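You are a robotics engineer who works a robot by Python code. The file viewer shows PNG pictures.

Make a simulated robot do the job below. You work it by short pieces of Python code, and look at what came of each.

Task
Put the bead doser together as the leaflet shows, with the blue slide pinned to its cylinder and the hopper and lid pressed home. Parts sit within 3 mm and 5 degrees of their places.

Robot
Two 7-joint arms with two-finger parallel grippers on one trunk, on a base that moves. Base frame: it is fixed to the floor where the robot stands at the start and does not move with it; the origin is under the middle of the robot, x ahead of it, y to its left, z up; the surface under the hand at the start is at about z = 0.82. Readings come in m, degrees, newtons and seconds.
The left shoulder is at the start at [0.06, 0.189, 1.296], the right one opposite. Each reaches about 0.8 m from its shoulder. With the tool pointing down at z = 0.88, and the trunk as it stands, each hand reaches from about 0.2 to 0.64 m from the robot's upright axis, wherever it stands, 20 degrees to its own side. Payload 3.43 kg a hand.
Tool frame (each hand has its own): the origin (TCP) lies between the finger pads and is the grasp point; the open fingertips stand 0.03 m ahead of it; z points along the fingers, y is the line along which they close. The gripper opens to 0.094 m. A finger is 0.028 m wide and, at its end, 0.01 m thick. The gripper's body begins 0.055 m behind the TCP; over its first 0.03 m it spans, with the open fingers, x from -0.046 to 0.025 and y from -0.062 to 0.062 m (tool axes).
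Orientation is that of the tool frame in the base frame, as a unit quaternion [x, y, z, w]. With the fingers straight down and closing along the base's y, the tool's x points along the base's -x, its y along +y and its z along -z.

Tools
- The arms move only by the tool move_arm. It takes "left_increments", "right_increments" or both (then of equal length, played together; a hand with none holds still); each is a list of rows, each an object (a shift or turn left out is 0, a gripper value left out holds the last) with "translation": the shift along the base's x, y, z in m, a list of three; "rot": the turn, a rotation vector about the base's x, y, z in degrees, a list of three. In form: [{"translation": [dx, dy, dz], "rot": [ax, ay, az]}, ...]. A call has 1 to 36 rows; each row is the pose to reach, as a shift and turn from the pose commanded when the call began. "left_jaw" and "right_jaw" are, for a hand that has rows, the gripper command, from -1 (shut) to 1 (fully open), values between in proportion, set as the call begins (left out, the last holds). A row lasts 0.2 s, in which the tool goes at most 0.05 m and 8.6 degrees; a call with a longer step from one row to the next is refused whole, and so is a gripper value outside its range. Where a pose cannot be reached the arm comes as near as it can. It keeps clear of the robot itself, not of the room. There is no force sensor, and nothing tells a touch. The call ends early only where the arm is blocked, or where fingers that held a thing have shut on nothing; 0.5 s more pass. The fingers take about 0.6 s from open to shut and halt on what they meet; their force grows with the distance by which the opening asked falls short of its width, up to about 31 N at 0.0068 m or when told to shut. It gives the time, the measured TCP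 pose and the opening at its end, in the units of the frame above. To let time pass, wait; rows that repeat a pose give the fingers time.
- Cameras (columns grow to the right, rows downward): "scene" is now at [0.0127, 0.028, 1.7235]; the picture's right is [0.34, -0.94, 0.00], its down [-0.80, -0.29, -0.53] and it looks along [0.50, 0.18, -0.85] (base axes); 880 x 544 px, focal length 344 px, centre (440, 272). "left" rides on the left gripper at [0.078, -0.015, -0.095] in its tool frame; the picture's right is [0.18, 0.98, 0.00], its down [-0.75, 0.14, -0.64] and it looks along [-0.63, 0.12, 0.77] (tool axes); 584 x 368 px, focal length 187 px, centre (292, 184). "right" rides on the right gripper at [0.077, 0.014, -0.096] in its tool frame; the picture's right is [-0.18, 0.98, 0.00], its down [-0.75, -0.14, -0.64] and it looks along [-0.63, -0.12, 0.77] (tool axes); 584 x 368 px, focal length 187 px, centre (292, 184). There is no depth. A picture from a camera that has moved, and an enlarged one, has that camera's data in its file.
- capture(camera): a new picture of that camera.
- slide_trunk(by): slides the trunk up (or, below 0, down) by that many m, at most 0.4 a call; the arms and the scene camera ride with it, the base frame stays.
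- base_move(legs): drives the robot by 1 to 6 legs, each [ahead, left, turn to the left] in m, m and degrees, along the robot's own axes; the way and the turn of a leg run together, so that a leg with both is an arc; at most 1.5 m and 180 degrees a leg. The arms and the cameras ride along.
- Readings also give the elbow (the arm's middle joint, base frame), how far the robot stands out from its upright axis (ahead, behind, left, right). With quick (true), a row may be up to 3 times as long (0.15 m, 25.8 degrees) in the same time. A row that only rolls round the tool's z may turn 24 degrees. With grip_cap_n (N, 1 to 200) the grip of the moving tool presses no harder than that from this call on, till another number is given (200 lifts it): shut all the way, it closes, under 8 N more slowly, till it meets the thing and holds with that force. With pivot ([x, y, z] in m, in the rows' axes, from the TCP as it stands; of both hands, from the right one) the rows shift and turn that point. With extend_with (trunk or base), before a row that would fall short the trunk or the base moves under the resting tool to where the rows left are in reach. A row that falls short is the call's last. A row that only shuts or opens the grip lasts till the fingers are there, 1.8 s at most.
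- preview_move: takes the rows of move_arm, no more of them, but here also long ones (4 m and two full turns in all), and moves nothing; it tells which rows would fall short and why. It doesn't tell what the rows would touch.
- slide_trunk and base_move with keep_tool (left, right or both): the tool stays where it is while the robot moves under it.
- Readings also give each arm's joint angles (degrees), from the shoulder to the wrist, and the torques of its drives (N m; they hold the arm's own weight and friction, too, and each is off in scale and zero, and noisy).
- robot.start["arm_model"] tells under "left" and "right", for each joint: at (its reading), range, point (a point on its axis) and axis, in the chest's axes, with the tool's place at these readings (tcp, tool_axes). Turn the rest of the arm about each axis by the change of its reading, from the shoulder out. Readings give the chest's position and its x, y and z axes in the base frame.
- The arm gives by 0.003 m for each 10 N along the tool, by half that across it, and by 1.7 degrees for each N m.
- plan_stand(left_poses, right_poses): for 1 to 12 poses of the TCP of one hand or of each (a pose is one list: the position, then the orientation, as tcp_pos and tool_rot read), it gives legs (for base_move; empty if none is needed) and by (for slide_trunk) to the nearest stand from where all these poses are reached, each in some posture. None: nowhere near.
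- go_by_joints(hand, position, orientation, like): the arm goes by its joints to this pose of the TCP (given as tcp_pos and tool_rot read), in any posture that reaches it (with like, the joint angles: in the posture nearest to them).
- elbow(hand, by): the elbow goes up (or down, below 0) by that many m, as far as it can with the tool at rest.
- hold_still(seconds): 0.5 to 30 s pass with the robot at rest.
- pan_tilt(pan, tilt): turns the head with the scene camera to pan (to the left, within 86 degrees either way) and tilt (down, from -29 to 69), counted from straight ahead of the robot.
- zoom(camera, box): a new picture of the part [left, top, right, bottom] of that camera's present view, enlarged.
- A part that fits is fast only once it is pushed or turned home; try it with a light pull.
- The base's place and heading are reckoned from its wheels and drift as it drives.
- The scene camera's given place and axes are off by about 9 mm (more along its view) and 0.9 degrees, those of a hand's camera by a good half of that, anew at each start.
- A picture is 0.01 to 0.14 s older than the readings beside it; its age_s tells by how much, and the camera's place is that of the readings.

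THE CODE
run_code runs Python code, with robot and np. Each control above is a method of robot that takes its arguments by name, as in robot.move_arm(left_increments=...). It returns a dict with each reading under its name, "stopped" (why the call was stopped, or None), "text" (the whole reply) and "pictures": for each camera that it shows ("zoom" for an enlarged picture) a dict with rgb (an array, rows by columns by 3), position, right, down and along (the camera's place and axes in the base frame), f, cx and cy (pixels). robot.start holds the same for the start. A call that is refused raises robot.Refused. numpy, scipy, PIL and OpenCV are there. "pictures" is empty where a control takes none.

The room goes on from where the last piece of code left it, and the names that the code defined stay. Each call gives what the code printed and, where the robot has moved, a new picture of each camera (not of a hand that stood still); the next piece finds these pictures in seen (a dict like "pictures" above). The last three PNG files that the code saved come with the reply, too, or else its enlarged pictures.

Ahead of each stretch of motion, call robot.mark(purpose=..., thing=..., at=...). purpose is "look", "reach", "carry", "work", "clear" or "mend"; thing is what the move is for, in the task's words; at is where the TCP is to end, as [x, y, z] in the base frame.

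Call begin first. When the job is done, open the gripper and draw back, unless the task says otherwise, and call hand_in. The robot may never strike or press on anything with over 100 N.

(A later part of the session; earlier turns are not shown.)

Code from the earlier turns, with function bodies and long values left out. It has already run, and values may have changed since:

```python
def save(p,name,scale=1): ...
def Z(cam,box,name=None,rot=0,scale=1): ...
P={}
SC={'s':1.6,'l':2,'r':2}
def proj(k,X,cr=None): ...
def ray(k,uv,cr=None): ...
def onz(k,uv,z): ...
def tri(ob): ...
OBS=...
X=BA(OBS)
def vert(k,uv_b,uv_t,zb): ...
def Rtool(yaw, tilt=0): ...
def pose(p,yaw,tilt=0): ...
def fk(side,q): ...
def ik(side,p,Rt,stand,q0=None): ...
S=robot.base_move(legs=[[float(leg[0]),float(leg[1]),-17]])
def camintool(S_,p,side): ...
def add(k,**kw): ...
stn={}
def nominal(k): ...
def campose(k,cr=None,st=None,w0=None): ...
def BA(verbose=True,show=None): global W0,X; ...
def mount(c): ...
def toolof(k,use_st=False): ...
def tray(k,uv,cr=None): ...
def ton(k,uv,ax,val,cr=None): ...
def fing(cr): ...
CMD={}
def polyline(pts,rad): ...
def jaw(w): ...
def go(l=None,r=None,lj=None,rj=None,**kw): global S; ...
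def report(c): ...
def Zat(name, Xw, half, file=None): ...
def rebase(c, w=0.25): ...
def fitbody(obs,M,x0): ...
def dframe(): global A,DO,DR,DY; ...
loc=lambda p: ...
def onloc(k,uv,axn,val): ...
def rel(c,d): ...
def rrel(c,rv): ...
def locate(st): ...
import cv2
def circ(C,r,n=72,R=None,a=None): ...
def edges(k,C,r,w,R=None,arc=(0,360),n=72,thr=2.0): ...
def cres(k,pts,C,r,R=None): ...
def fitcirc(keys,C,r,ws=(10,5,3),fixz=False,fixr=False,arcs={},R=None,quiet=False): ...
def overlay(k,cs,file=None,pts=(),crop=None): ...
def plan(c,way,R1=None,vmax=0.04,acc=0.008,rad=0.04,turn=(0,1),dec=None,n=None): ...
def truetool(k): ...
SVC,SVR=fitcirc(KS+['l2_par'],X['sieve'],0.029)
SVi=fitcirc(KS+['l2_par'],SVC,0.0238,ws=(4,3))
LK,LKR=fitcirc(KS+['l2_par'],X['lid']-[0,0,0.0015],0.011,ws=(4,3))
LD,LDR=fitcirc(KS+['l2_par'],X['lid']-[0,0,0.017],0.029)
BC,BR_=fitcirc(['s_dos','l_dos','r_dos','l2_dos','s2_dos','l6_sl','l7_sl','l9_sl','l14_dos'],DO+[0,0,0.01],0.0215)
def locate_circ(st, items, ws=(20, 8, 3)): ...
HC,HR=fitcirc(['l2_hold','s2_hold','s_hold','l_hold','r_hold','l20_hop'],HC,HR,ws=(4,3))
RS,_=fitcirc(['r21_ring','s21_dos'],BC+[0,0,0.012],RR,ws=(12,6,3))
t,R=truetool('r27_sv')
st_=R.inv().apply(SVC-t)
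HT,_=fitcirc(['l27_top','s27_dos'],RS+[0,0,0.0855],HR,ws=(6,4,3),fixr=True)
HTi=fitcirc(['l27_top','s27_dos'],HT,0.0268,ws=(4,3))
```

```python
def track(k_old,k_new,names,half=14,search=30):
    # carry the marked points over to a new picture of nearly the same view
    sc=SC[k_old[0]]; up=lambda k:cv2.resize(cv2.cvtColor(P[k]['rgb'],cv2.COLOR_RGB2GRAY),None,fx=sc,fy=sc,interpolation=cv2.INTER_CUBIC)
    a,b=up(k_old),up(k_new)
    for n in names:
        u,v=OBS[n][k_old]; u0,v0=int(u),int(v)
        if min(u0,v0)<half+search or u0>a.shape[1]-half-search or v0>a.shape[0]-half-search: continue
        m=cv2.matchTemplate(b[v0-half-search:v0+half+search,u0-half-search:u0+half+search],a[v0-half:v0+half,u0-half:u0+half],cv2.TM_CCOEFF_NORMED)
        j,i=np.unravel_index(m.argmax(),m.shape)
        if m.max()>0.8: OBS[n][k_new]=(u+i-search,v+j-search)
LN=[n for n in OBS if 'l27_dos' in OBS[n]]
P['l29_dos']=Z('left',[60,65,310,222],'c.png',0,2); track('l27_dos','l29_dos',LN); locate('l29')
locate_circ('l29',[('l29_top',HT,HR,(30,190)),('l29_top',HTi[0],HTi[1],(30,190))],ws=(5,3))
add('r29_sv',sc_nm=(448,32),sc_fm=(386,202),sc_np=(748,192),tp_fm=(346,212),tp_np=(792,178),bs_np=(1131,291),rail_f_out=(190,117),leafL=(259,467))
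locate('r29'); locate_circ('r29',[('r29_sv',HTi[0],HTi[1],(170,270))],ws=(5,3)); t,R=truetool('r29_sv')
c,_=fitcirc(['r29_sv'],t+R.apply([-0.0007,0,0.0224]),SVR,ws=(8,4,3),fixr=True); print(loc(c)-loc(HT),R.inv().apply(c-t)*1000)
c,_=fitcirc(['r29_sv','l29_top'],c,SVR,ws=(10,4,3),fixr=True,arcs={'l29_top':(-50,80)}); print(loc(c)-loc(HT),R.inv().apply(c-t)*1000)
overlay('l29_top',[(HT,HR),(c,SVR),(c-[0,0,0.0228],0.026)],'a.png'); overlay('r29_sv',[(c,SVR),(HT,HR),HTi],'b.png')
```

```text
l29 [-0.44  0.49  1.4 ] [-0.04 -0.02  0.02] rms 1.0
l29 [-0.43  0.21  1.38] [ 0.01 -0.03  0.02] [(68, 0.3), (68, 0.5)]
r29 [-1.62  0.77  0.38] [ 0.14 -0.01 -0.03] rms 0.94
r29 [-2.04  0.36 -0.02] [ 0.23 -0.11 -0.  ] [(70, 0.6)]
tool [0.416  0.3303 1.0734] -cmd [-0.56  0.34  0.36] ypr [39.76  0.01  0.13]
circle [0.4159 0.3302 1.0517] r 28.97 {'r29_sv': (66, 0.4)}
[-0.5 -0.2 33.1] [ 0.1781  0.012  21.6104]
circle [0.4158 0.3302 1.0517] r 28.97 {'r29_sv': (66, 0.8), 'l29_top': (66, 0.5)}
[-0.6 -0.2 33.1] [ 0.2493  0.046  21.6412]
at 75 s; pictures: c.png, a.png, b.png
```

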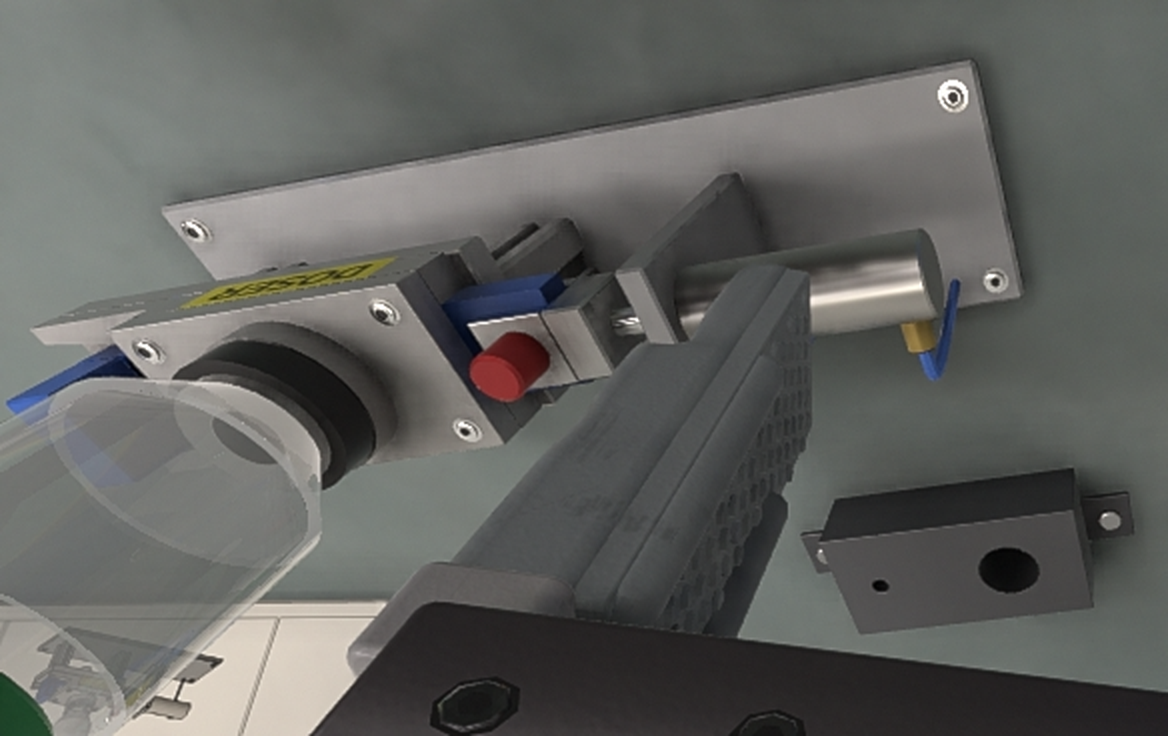

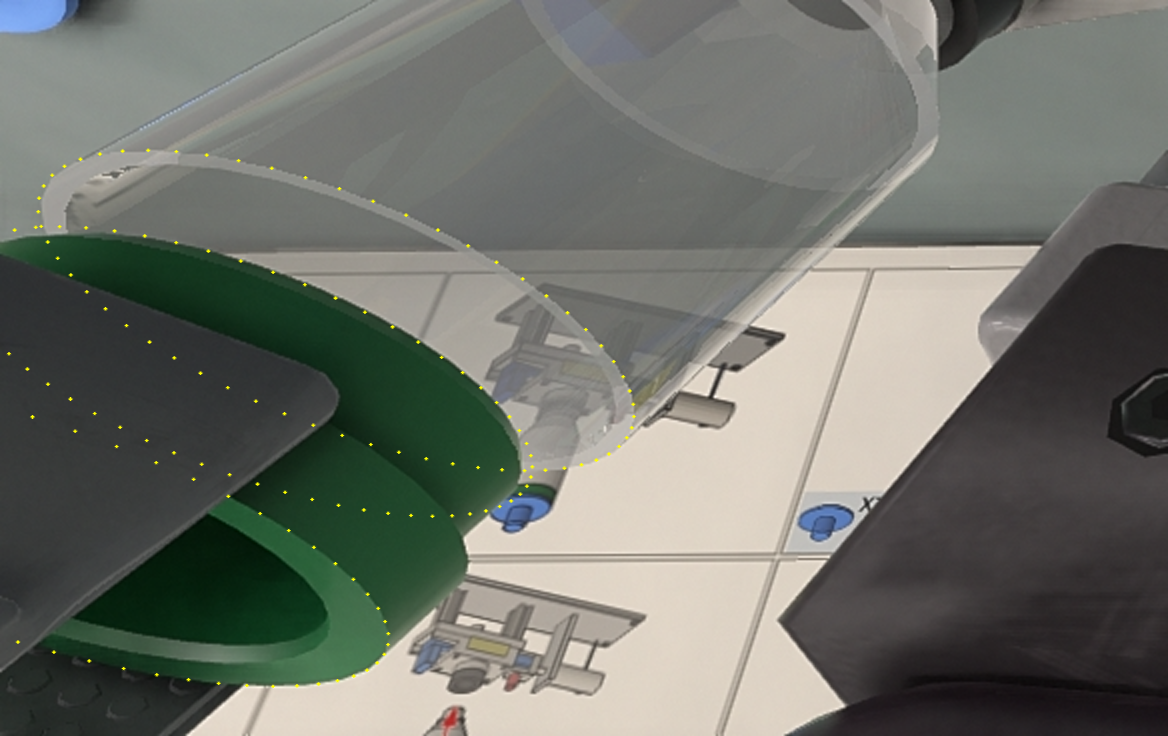

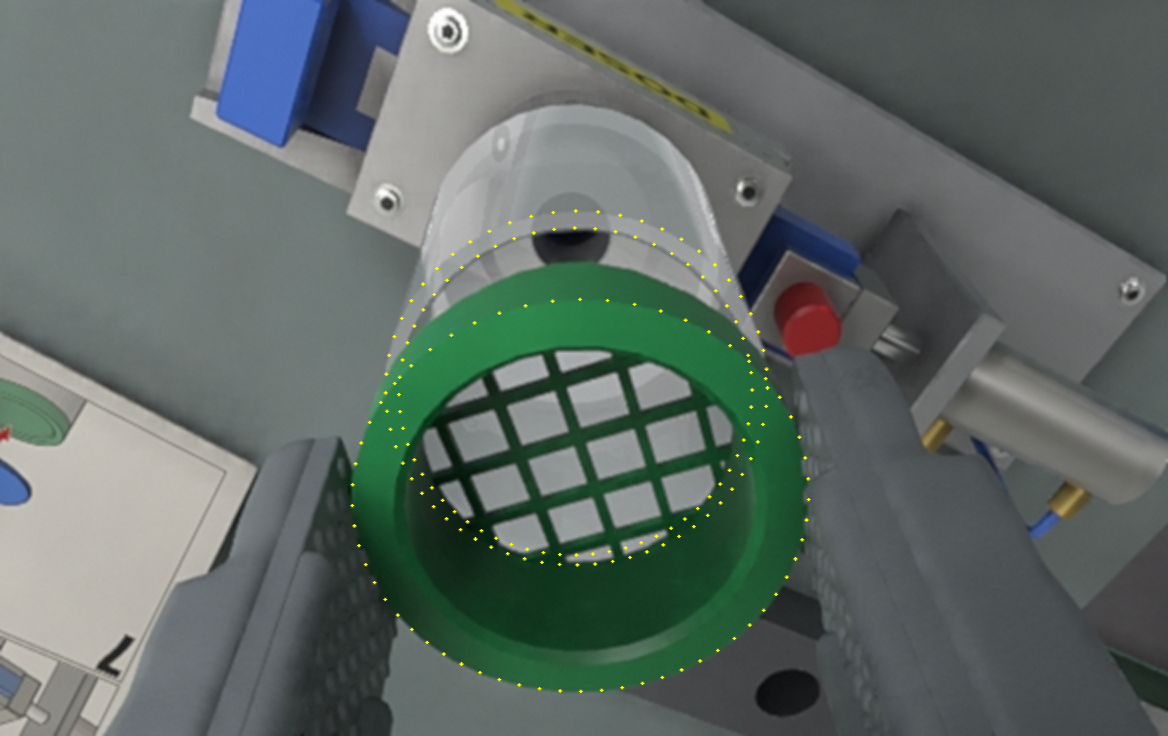

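```python
tr=rel('r',[0.6,0.2,-24.2])
robot.mark(purpose='carry',thing='green sieve',at=tr.tolist())
go(r=plan('r',[rel('r',[0.6,0.2,-5]),tr],acc=0.003,dec=0.001,vmax=0.0035,rad=0.002))
P['r30_sv']=Z('right',[190,65,400,197],'a.png',0,2)
P['l30_top']=Z('left',[0,160,160,261],'b.png',0,2)
```

```text
station 30 rows 10 t 77.6 stopped None trunk [-0.864, 0.126]
  r cmd [0.4172 0.3302 1.0488] cam-cmd mm [0.5 0.8 1.7] read-cmd [1.2 1.2 1.5] gap 0.0564
    yaw,ry,rx cmd [40.  0. -0.] cam [39.84 -0.03 -0.03] read [39.62  0.07 -0.15]
    q [-61.4, 39.1, 20.8, 87.3, 0.1, 32.8, 3.9] tau [0.17, -10.24, -5.37, -2.17, 0.04, -0.02, -0.07]
at 78 s; pictures: scene, right, a.png, b.png
```

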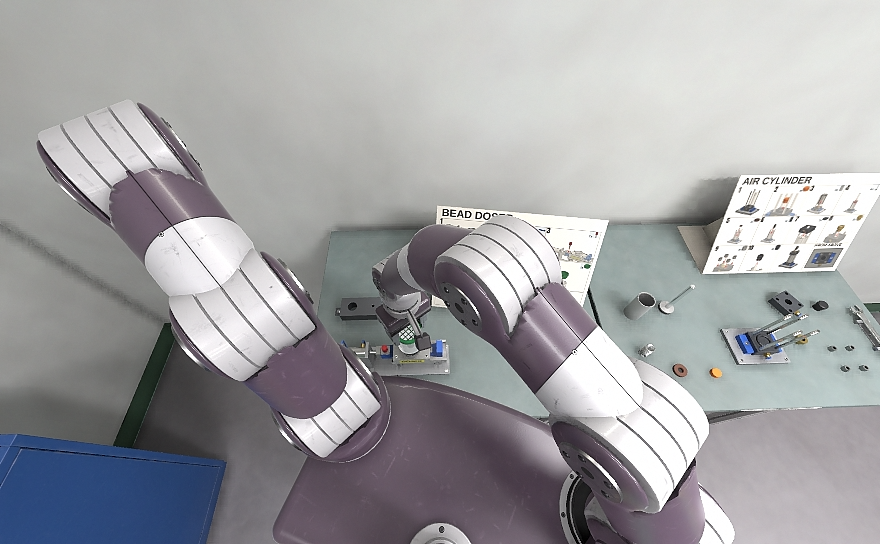

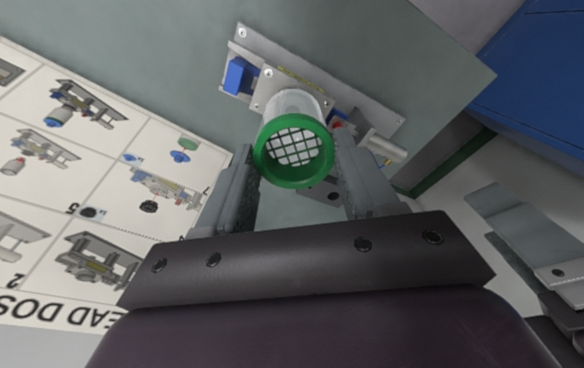

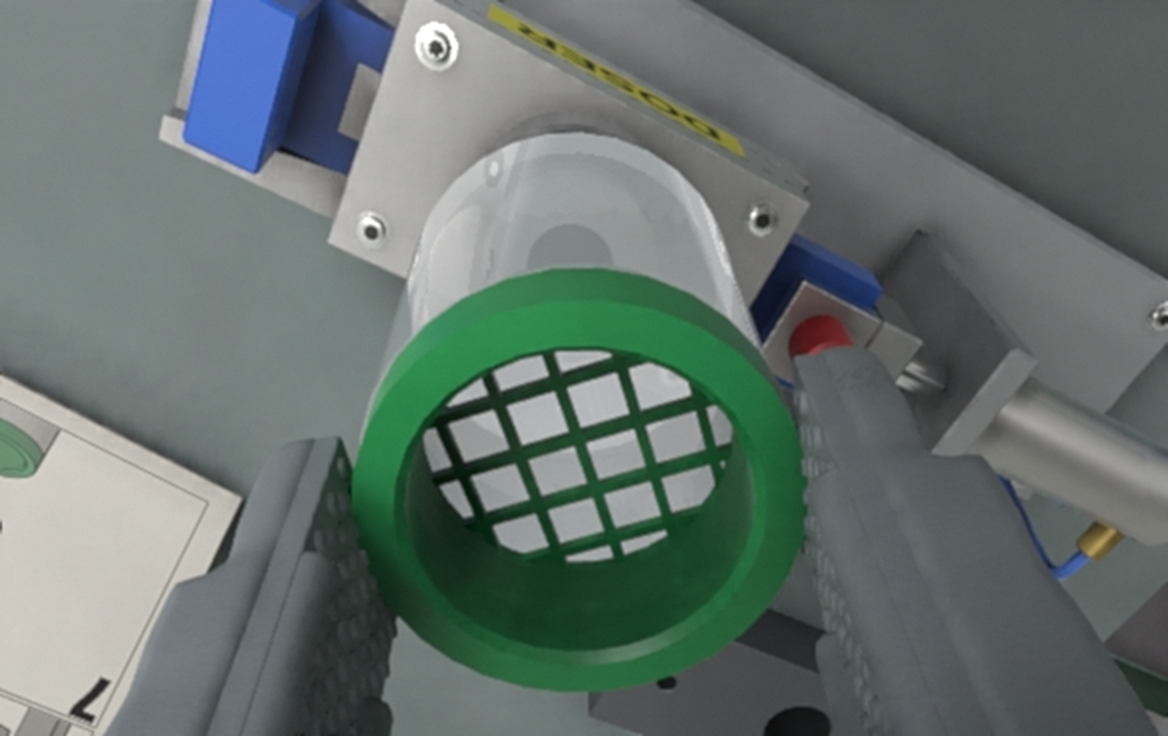

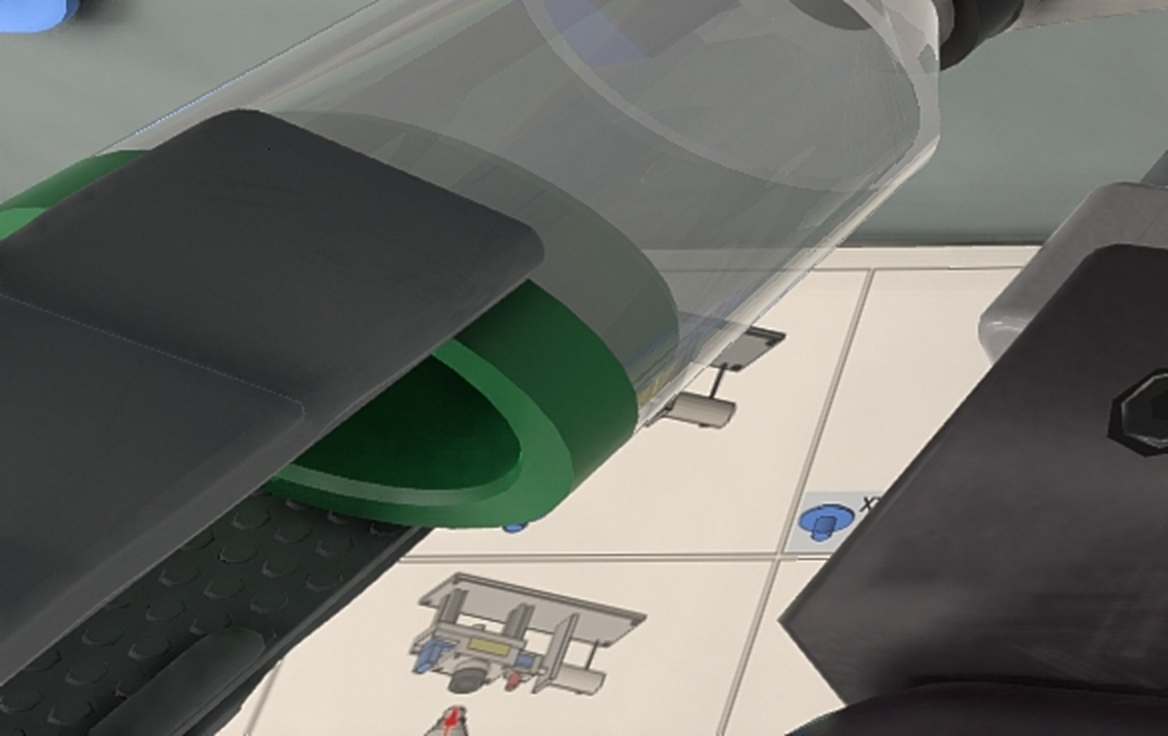

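```python
CMD['r']=(CMD['r'][0]+[0,0.0003,0.0003],CMD['r'][1]); p0=CMD['r'][0]; tr=np.array([LD[0],LD[1],0.905])
rr=[dict(translation=[0,0,0])]+plan('r',[p0+[0,0,0.052],[0.425,0.20,1.09],[tr[0],tr[1]+0.005,0.98],tr],rad=[0.025,0.06,0.04],acc=0.008,dec=0.005)
pv=robot.preview_move(right_increments=rr)['text']; print(len(rr),pv)
if 'every row is in reach' in pv:
    robot.mark(purpose='reach',thing='lid',at=tr.tolist())
    go(r=rr,rj=jaw(0.072))
    P['r31_lid']=Z('right',[225,80,365,168],'a.png',0,2)
    P['l31_top']=Z('left',[0,160,160,261],'b.png',0,2)
    P['s31_dos']=Z('scene',[355,310,459,374],'c.png',0,1.6)
```

```text
20 every row is in reach
station 31 rows 20 t 82.2 stopped None trunk [-0.864, 0.126]
  r cmd [ 0.4384 -0.0285  0.905 ] cam-cmd mm [ 0.7 -1.4  0.4] read-cmd [-0.  -1.4  0.7] gap 0.0718
    yaw,ry,rx cmd [40.  0. -0.] cam [39.76  0.11 -0.12] read [39.62  0.22 -0.08]
    q [-7.3, 48.5, 36.1, 90.3, -0.3, 5.2, -49.9] tau [-0.4, -9.83, -4.53, -0.96, -0.12, -0.01, 0.05]
at 82 s; pictures: scene, right, a.png, b.png, c.png
```

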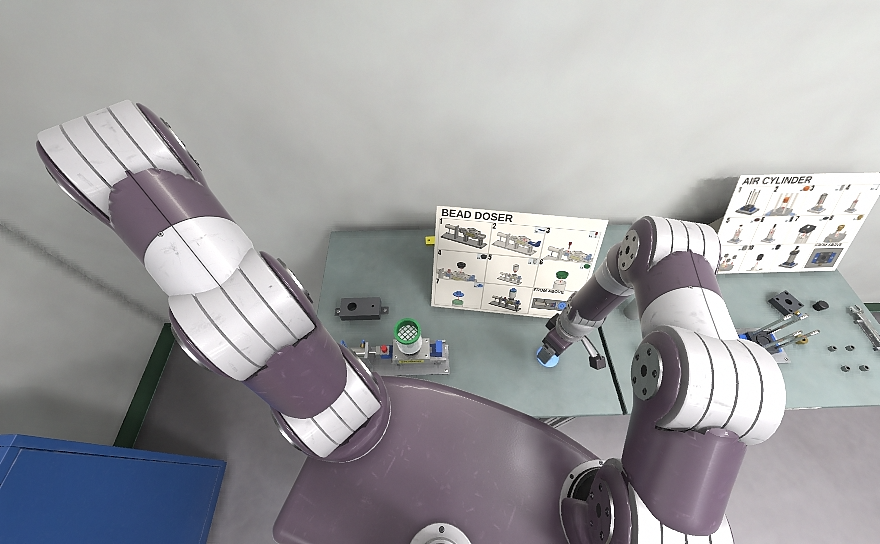

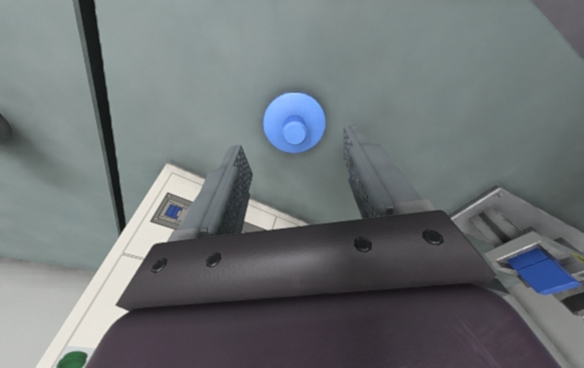

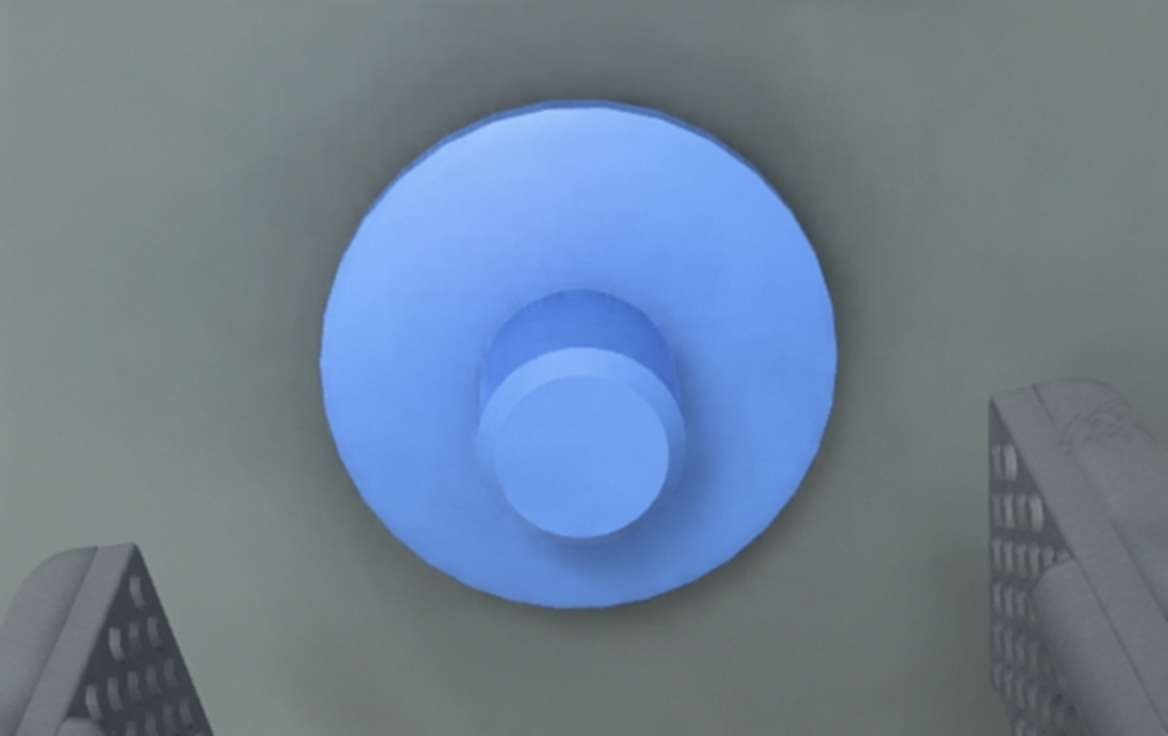

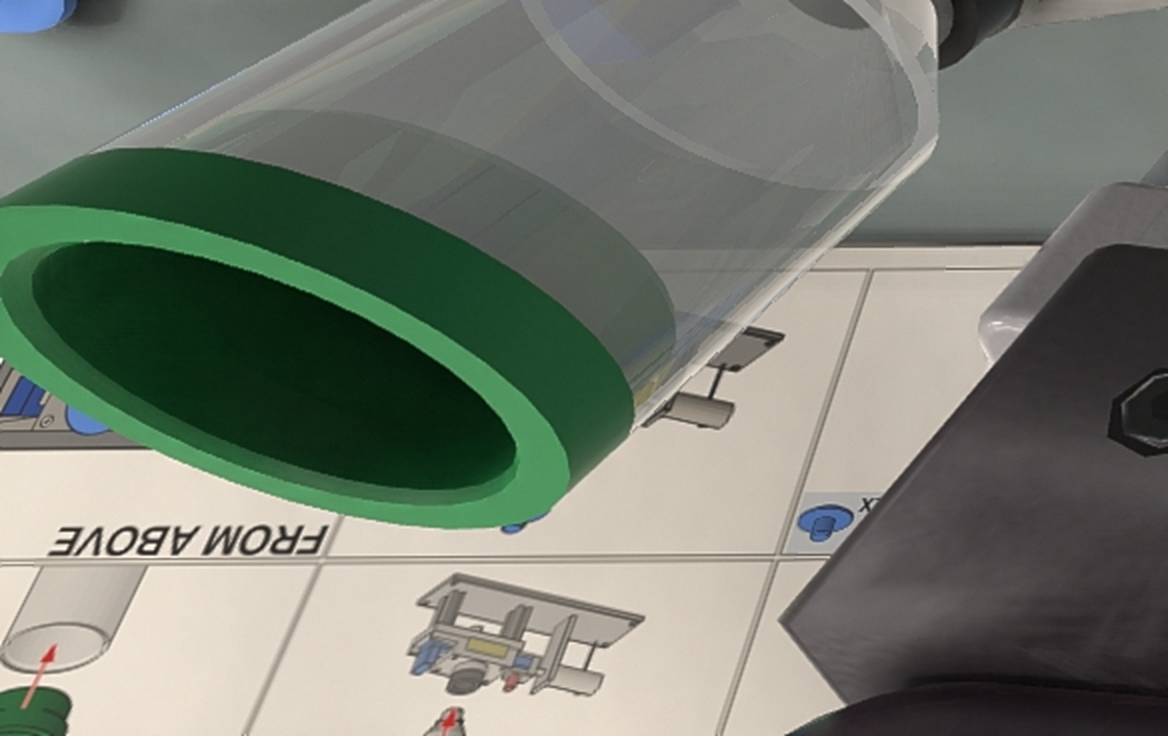

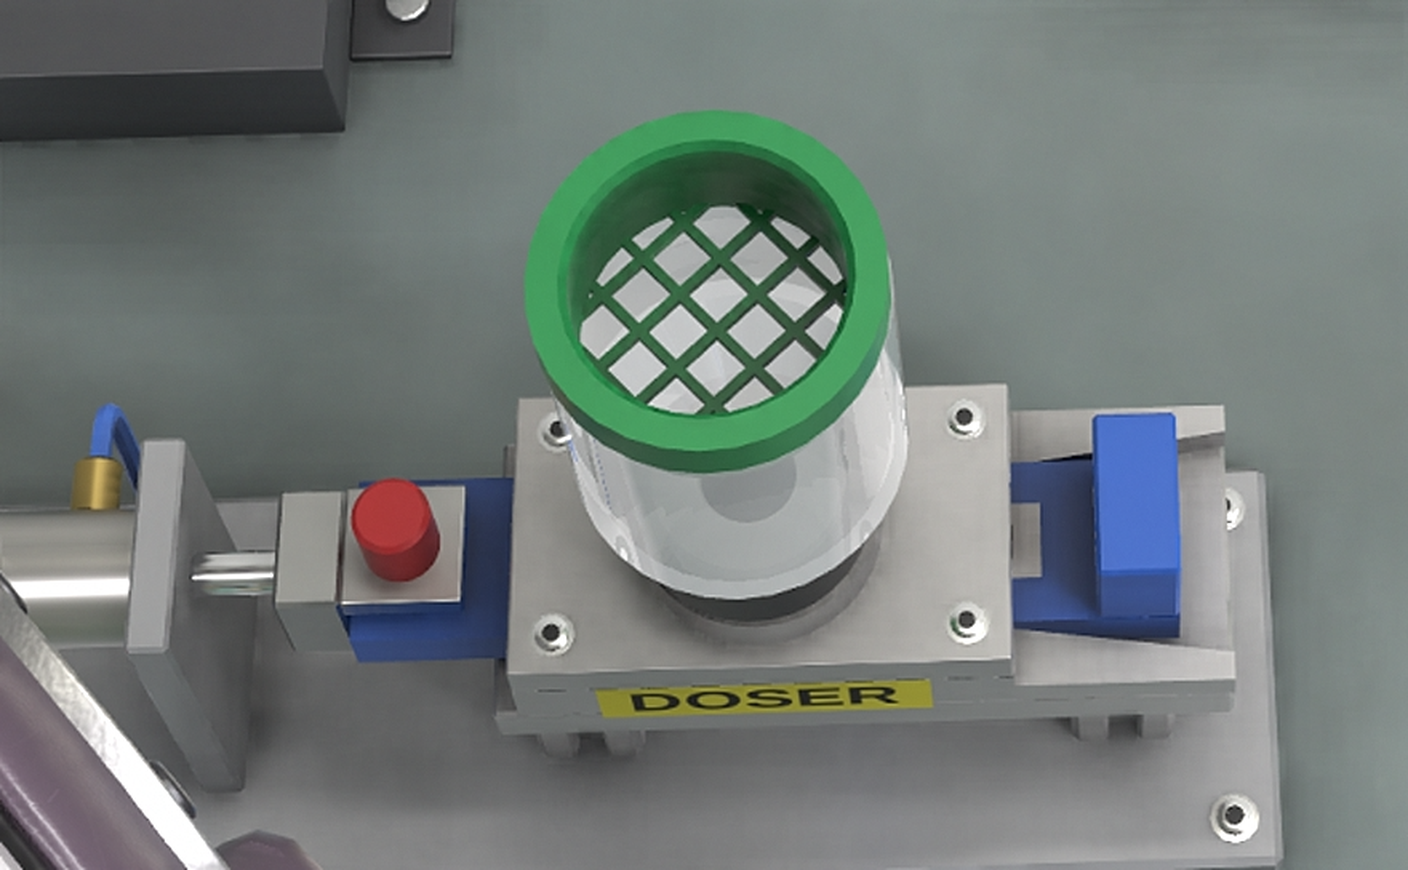

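```python
P['l31_dos']=Z('left',[60,65,310,222]); track('l27_dos','l31_dos',LN); locate('l31')
SNn=[n for n in OBS if 's27_dos' in OBS[n]]; track('s27_dos','s31_dos',SNn); locate('s31')
ST,_=fitcirc(['l31_top','s31_dos'],HT+[0,0,0.01],SVR,ws=(8,4,3),fixr=True); print('sieve top',loc(ST)-loc(BC))
locate_circ('r31',[('r31_lid',LD,LDR,(-70,150)),('r31_lid',LK,LKR,(150,290))],ws=(18,6,3))
t,R=truetool('r31_lid'); CMD['r']=(t,R)
tr=LD+[0,0,0.0315]
robot.mark(purpose='reach',thing='lid',at=tr.tolist())
go(r=plan('r',[tr+[0,0,0.025],tr],Rtool(39.8),acc=0.004,dec=0.002),rj=jaw(0.038))
P['r32_lid']=Z('right',[215,95,375,196],'a.png',0,2)
locate_circ('r32',[('r32_lid',LD,LDR,(5,75)),('r32_lid',LD-[0,0,0.0025],LDR,(175,265)),('r32_lid',LK,LKR,(150,290))],ws=(16,6,3))
t,R=truetool('r32_lid'); print(R.inv().apply(LD-t)*1000); overlay('r32_lid',[(LD,LDR),(LK,LKR)],'a.png')
```

```text
l31 [-0.43  0.5   1.42] [-0.04 -0.02 -0.  ] rms 0.93
s31 [0.09 0.04 0.18] [ 0.03  0.01 -0.08] rms 0.61
circle [0.416  0.331  1.0287] r 28.97 {'l31_top': (54, 0.5), 's31_dos': (70, 0.5)}
sieve top [ -0.7   0.9 107.5]
r31 [ 0.09  0.98 -0.6 ] [-0.   -0.04  0.01] [(72, 0.3), (72, 0.2)]
tool [ 0.4393 -0.0289  0.9048] -cmd [ 0.84 -0.41 -0.17] ypr [39.77  0.07 -0.12]
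station 32 rows 9 t 84.5 stopped None trunk [-0.864, 0.126]
  r cmd [ 0.4384 -0.0285  0.8577] cam-cmd mm [-0.6  0.9  0.9] read-cmd [-0.2 -0.3  0.2] gap 0.0376
    yaw,ry,rx cmd [39.8  0.  -0. ] cam [39.75  0.15 -0.02] read [39.62  0.18 -0.19]
    q [-7.3, 57.3, 36.3, 83.4, -1.2, 3.1, -48.9] tau [-0.62, -9.74, -4.06, -0.86, -0.14, -0.18, 0.05]
r32 [-0.14 -0.74  2.96] [-0.56  0.45 -0.01] [(72, 0.4), (69, 1.2), (69, 0.7)]
tool [ 0.437  -0.0293  0.8607] -cmd [-1.45 -0.82  2.96] ypr [39.74  0.6  -0.58]
[-2.1409 -0.2625 34.4339]
at 84 s; pictures: scene, right, a.png
```

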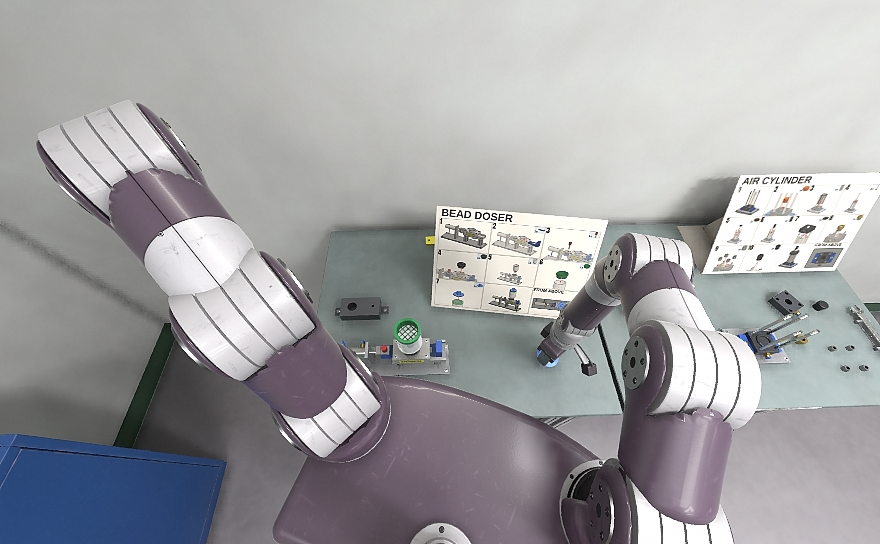

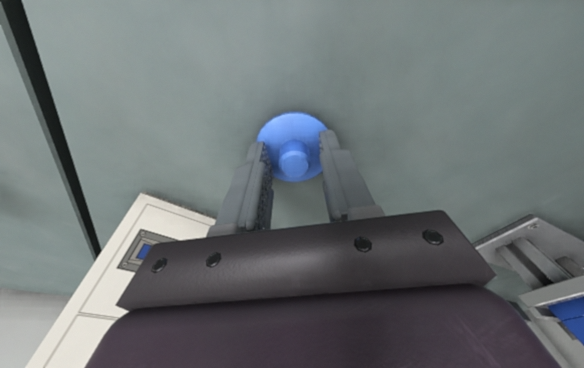

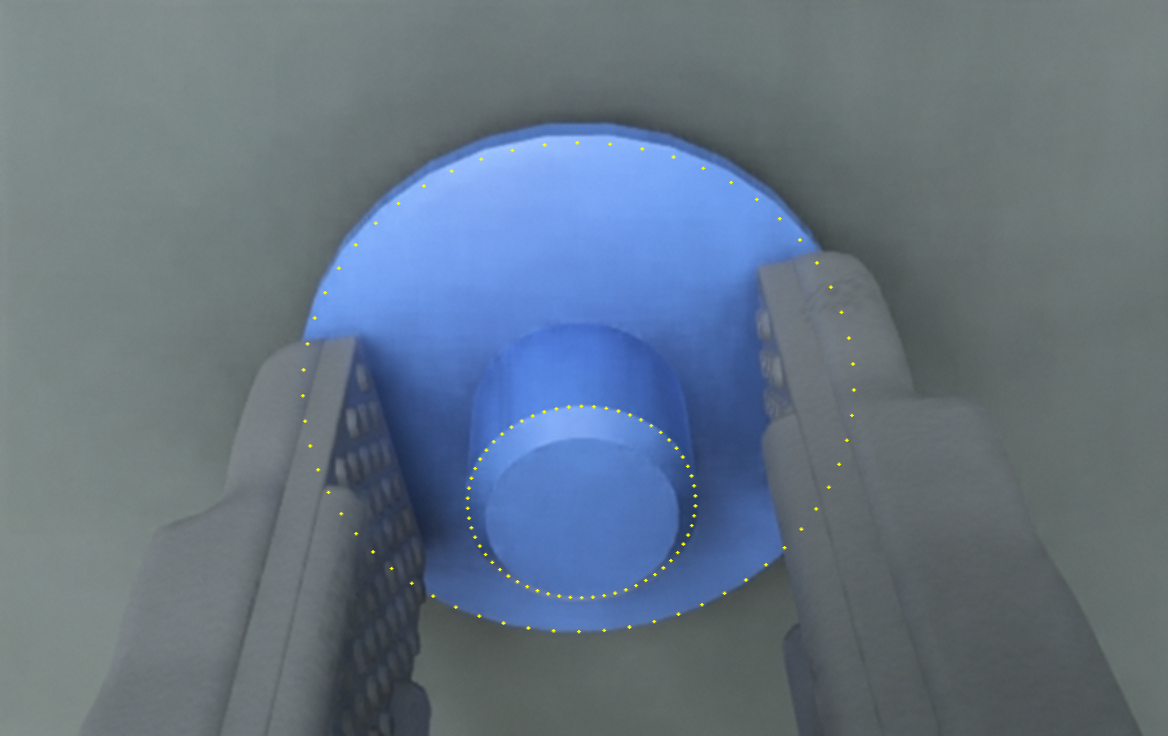

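```python
stn.pop('r32')
locate_circ('r32',[('r32_lid',LD,LDR,(5,75)),('r32_lid',LD,LDR,(175,265)),('r32_lid',LK,LKR,(150,290))],ws=(12,5,3))
t,R=truetool('r32_lid'); lt=R.inv().apply(LD-t); print(lt*1000)
if abs(lt[0])<0.002 and abs(lt[1])<0.002:
    robot.mark(purpose='reach',thing='lid',at=CMD['r'][0].tolist())
    go(r=[dict(translation=[0,0,0])],rj=-1)
    if 0.018<S['right_finger_gap']<0.023:
        p0=CMD['r'][0]; tr=np.array([ST[0],ST[1]-0.0008,ST[2]+lt[2]+0.008+0.009])
        rr=plan('r',[p0+[0,0.0,0.11],[0.425,0.22,1.10],tr+[0,0,0.028],tr],rad=[0.055,0.06,0.02],acc=0.007,dec=0.004)
        pv=robot.preview_move(right_increments=rr)['text']; print(len(rr),pv)
        if 'every row is in reach' in pv:
            robot.mark(purpose='carry',thing='lid',at=tr.tolist())
            go(r=rr)
            P['r34_lid']=Z('right',[190,65,400,197],'a.png',0,2)
            P['l34_top']=Z('left',[0,160,160,261],'b.png',0,2)
            P['s34_dos']=Z('scene',[355,310,459,374],'c.png',0,1.6)
            P['l34_dos']=Z('left',[60,65,310,222])
```

```text
r32 [ 0.16 -0.95 -0.18] [-0.08 -0.04 -0.01] [(72, 0.2), (71, 0.5), (72, 0.2)]
tool [ 0.4381 -0.0287  0.8584] -cmd [-0.34 -0.23  0.71] ypr [39.74  0.11 -0.1 ]
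[-0.4911 -0.0361 32.212 ]
station 33 rows 1 t 85.0 stopped None trunk [-0.864, 0.126]
  r cmd [ 0.4384 -0.0285  0.8577] cam-cmd mm [0.6 1.1 3. ] read-cmd [-0.6  0.4  0.8] gap 0.0202
    yaw,ry,rx cmd [39.8  0.  -0. ] cam [39.72 -0.26 -0.14] read [39.77 -0.15 -0.07]
    q [-7.4, 57.0, 36.5, 83.8, -0.7, 2.5, -49.4] tau [-0.36, -8.73, -3.88, -0.77, -0.02, 0.08, -0.08]
21 every row is in reach
station 34 rows 21 t 89.6 stopped None trunk [-0.864, 0.126]
  r cmd [0.416  0.3302 1.0779] cam-cmd mm [0.1 1.1 0.1] read-cmd [-0.9  1.6  0. ] gap 0.0202
    yaw,ry,rx cmd [39.8  0.  -0. ] cam [39.8  -0.19  0.1 ] read [39.77 -0.22  0.08]
    q [-61.6, 34.4, 21.8, 87.7, -0.1, 35.7, 4.3] tau [-0.15, -10.43, -6.28, -2.93, -0.04, 0.01, -0.05]
at 90 s; pictures: scene, right, a.png, b.png, c.png
```

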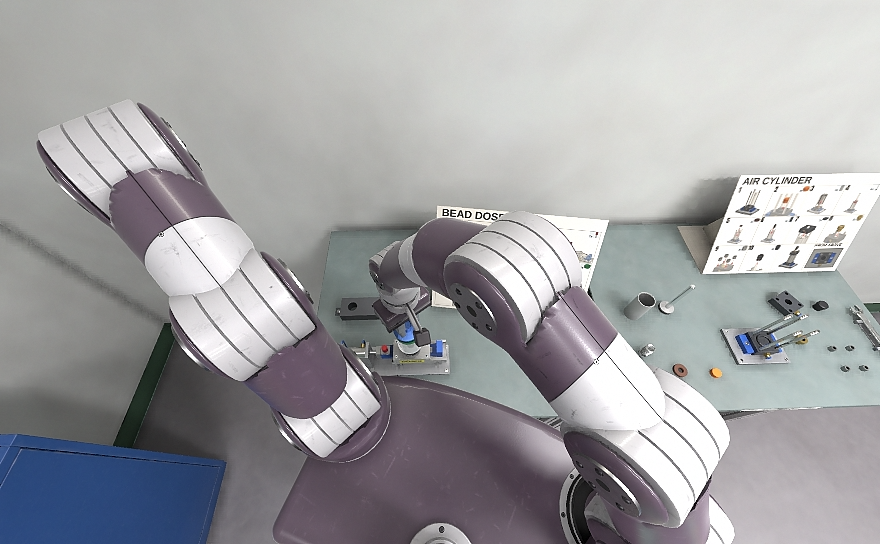

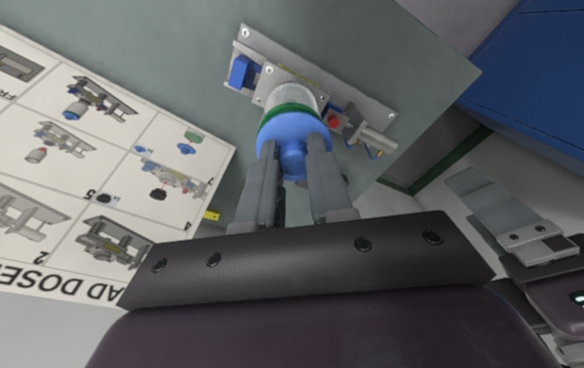

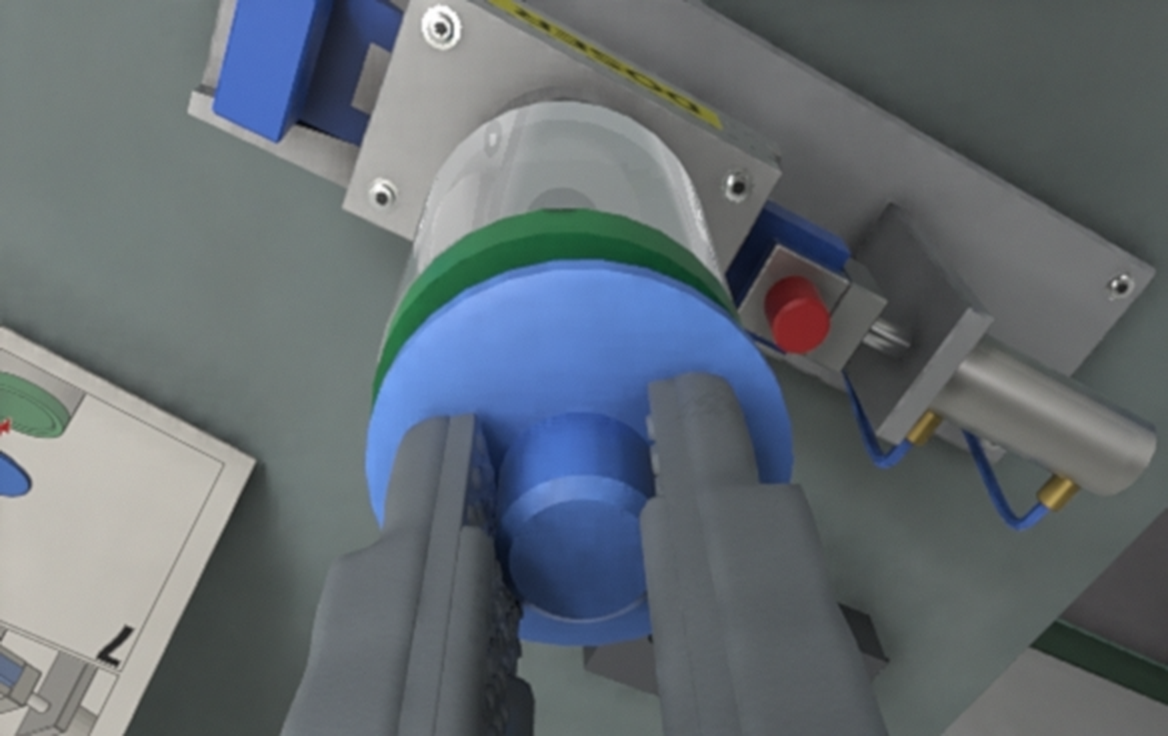

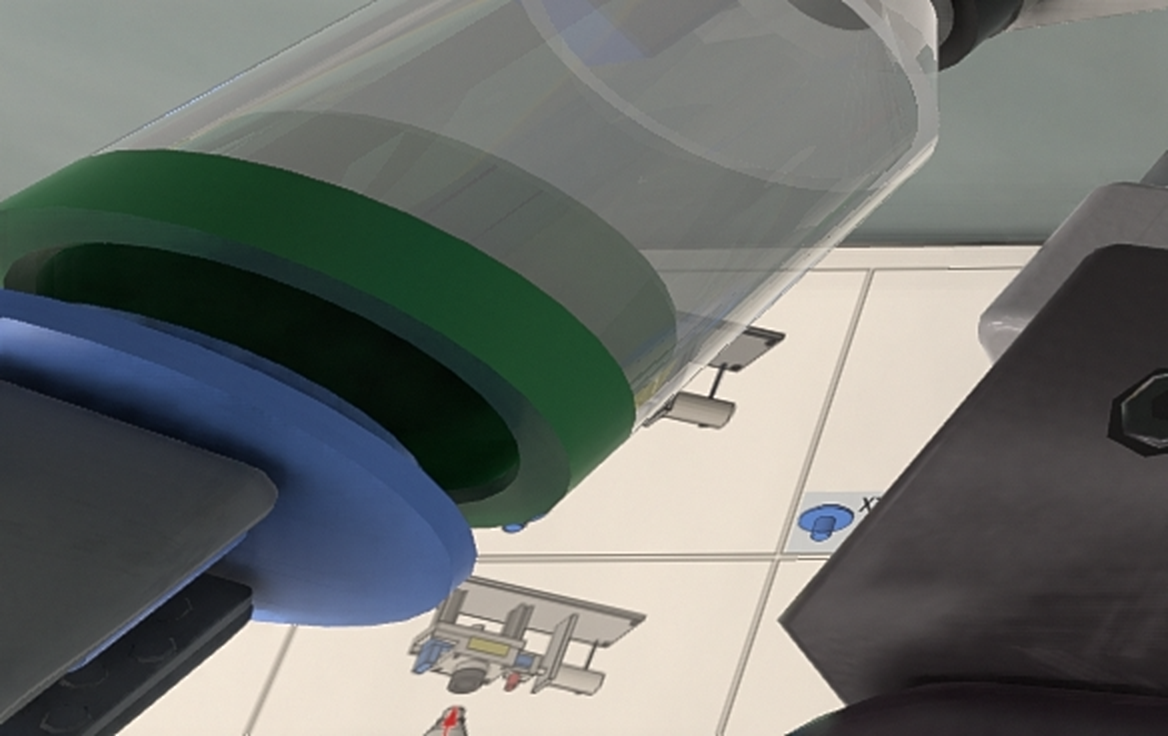

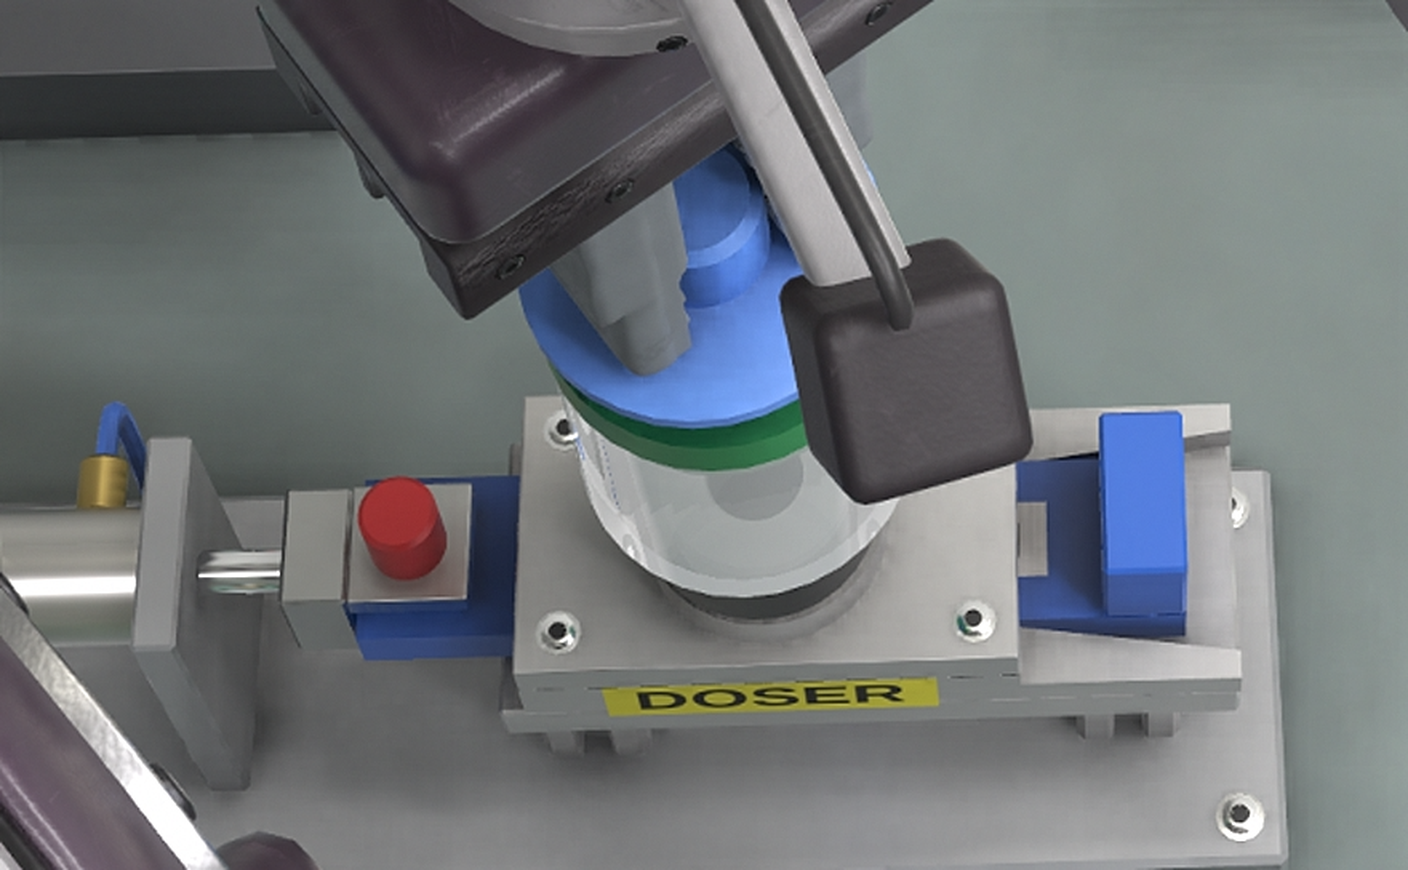

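```python
track('l27_dos','l34_dos',LN); locate('l34'); track('s27_dos','s34_dos',SNn); locate('s34')
locate_circ('l34',[('l34_top',ST-[0,0,0.01],SVR,(40,170))],ws=(5,3))
add('r34_lid',sc_nm=(441,28),sc_fm=(381,197),sc_np=(737,187),tp_fm=(342,207),tp_np=(781,173),bs_np=(1121,286),rail_f_out=(187,113),leafL=(257,461))
locate('r34'); locate_circ('r34',[('r34_lid',ST-[0,0,0.01],SVR,(170,275))],ws=(5,3)); t,R=truetool('r34_lid')
c0=t+R.apply([-0.0005,0,0.0322]); print('by hand pose',loc(c0)-loc(ST))
c,_=fitcirc(['r34_lid'],c0,LDR,ws=(4,3),fixr=True,arcs={'r34_lid':(130,325)}); print(loc(c)-loc(ST),R.inv().apply(c-t)*1000)
c,_=fitcirc(['r34_lid','l34_top','s34_dos'],c0,LDR,ws=(5,4,3),fixr=True,arcs={'r34_lid':(130,325),'l34_top':(-20,160),'s34_dos':(90,210)}); print(loc(c)-loc(ST),R.inv().apply(c-t)*1000)
cb,_=fitcirc(['r34_lid','l34_top'],c-[0,0,0.003],LDR,ws=(5,3),fixr=True,arcs={'r34_lid':(175,265),'l34_top':(40,165)}); print(loc(cb)-loc(ST))
overlay('l34_top',[(ST,SVR),(c,LDR)],'a.png'); overlay('r34_lid',[(c,LDR),(ST-[0,0,.01],SVR)],'b.png')
```

```text
l34 [-0.54  0.41  1.4 ] [-0.02 -0.03  0.03] rms 1.09
s34 [0.02 0.11 0.29] [ 0.02  0.01 -0.05] rms 0.59
l34 [-0.64  0.25  1.37] [ 0.01 -0.06  0.03] [(72, 0.2)]
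r34 [-1.41  0.54 -0.19] [ 0.04  0.07 -0.07] rms 0.73
r34 [-2.62 -0.01 -0.66] [ 0.14 -0.18 -0.04] [(68, 0.4)]
tool [0.4139 0.3314 1.0776] -cmd [-2.17  1.25 -0.23] ypr [39.77 -0.37  0.25]
by hand pose [-1.5  1.  16.8]
circle [0.4144 0.3318 1.0448] r 29.01 {'r34_lid': (62, 0.3)}
[-1.6  0.9 16.1] [-0.3902 -0.0017 32.8648]
circle [0.4145 0.3319 1.0446] r 29.01 {'r34_lid': (63, 0.4), 'l34_top': (13, 0.3), 's34_dos': (56, 0.4)}
[-1.5  1.  15.9] [-0.481  -0.0028 33.0718]
circle [0.4145 0.3319 1.0413] r 29.01 {'r34_lid': (72, 0.3), 'l34_top': (61, 0.3)}
[-1.5  1.  12.6]
at 90 s; pictures: a.png, b.png
```

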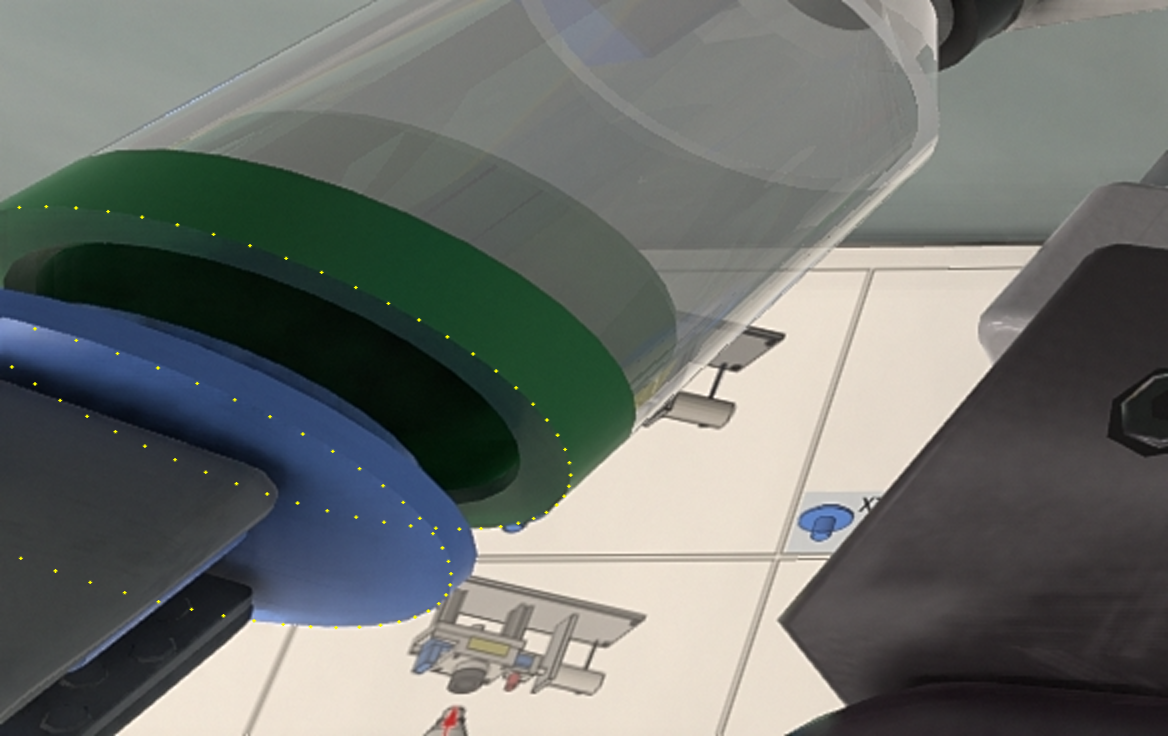

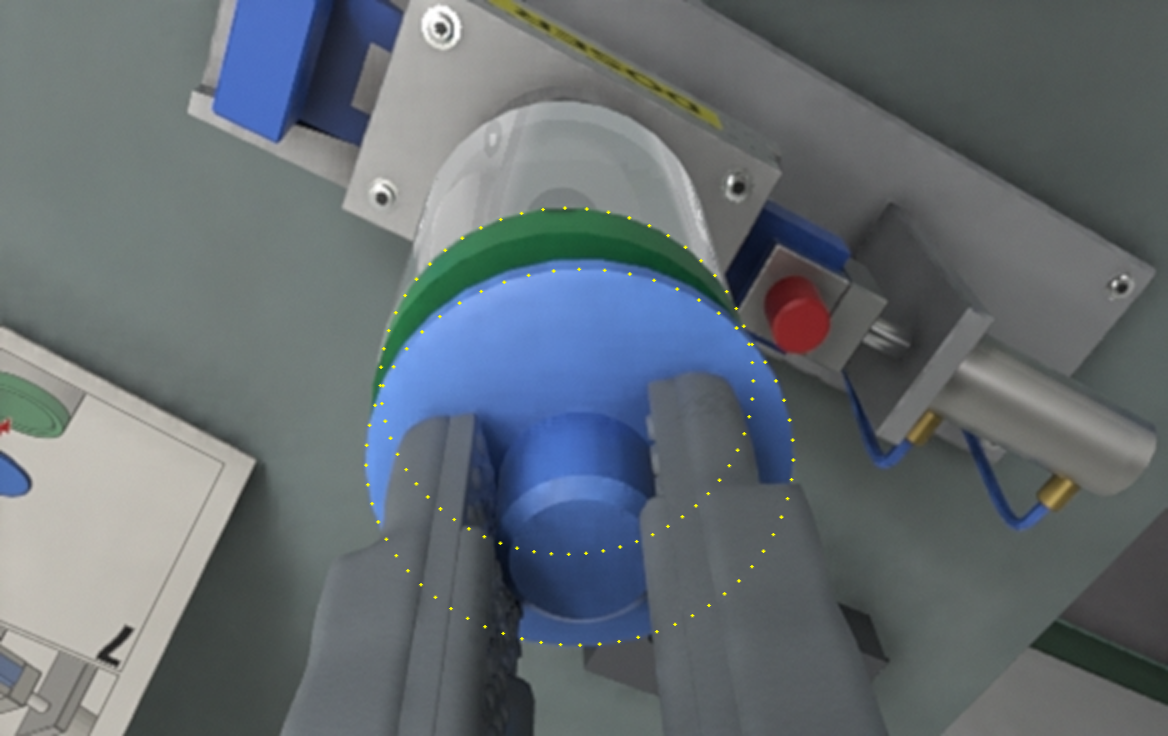

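```python
tr=rel('r',[1.8,-1.5,-(12.8+7.5)])
robot.mark(purpose='work',thing='lid',at=tr.tolist())
go(r=plan('r',[rel('r',[1.8,-1.5,-3.5]),tr],rrel('r',[-0.15,0.25,0]),turn=(0,0.3),acc=0.0015,dec=0.0005,vmax=0.0025,rad=0.0015))
P['r35_lid']=Z('right',[190,65,400,197],'a.png',0,2)
P['l35_top']=Z('left',[0,160,160,261],'b.png',0,2)
P['l35_dos']=Z('left',[60,65,310,222],'c.png',0,2)
```

```text
station 35 rows 12 t 92.1 stopped None trunk [-0.864, 0.126]
  r cmd [0.4179 0.3288 1.0576] cam-cmd mm [-0.7  1.5  7. ] read-cmd [-0.8  1.3  7.7] gap 0.0202
    yaw,ry,rx cmd [39.8   0.24 -0.17] cam [39.79 -0.26 -0.02] read [39.77 -0.15 -0.07]
    q [-61.4, 36.4, 22.3, 86.5, -0.2, 34.7, 4.2] tau [-0.59, -5.58, -2.93, -1.38, 0.09, -0.71, 0.03]
at 92 s; pictures: scene, right, a.png, b.png, c.png
```

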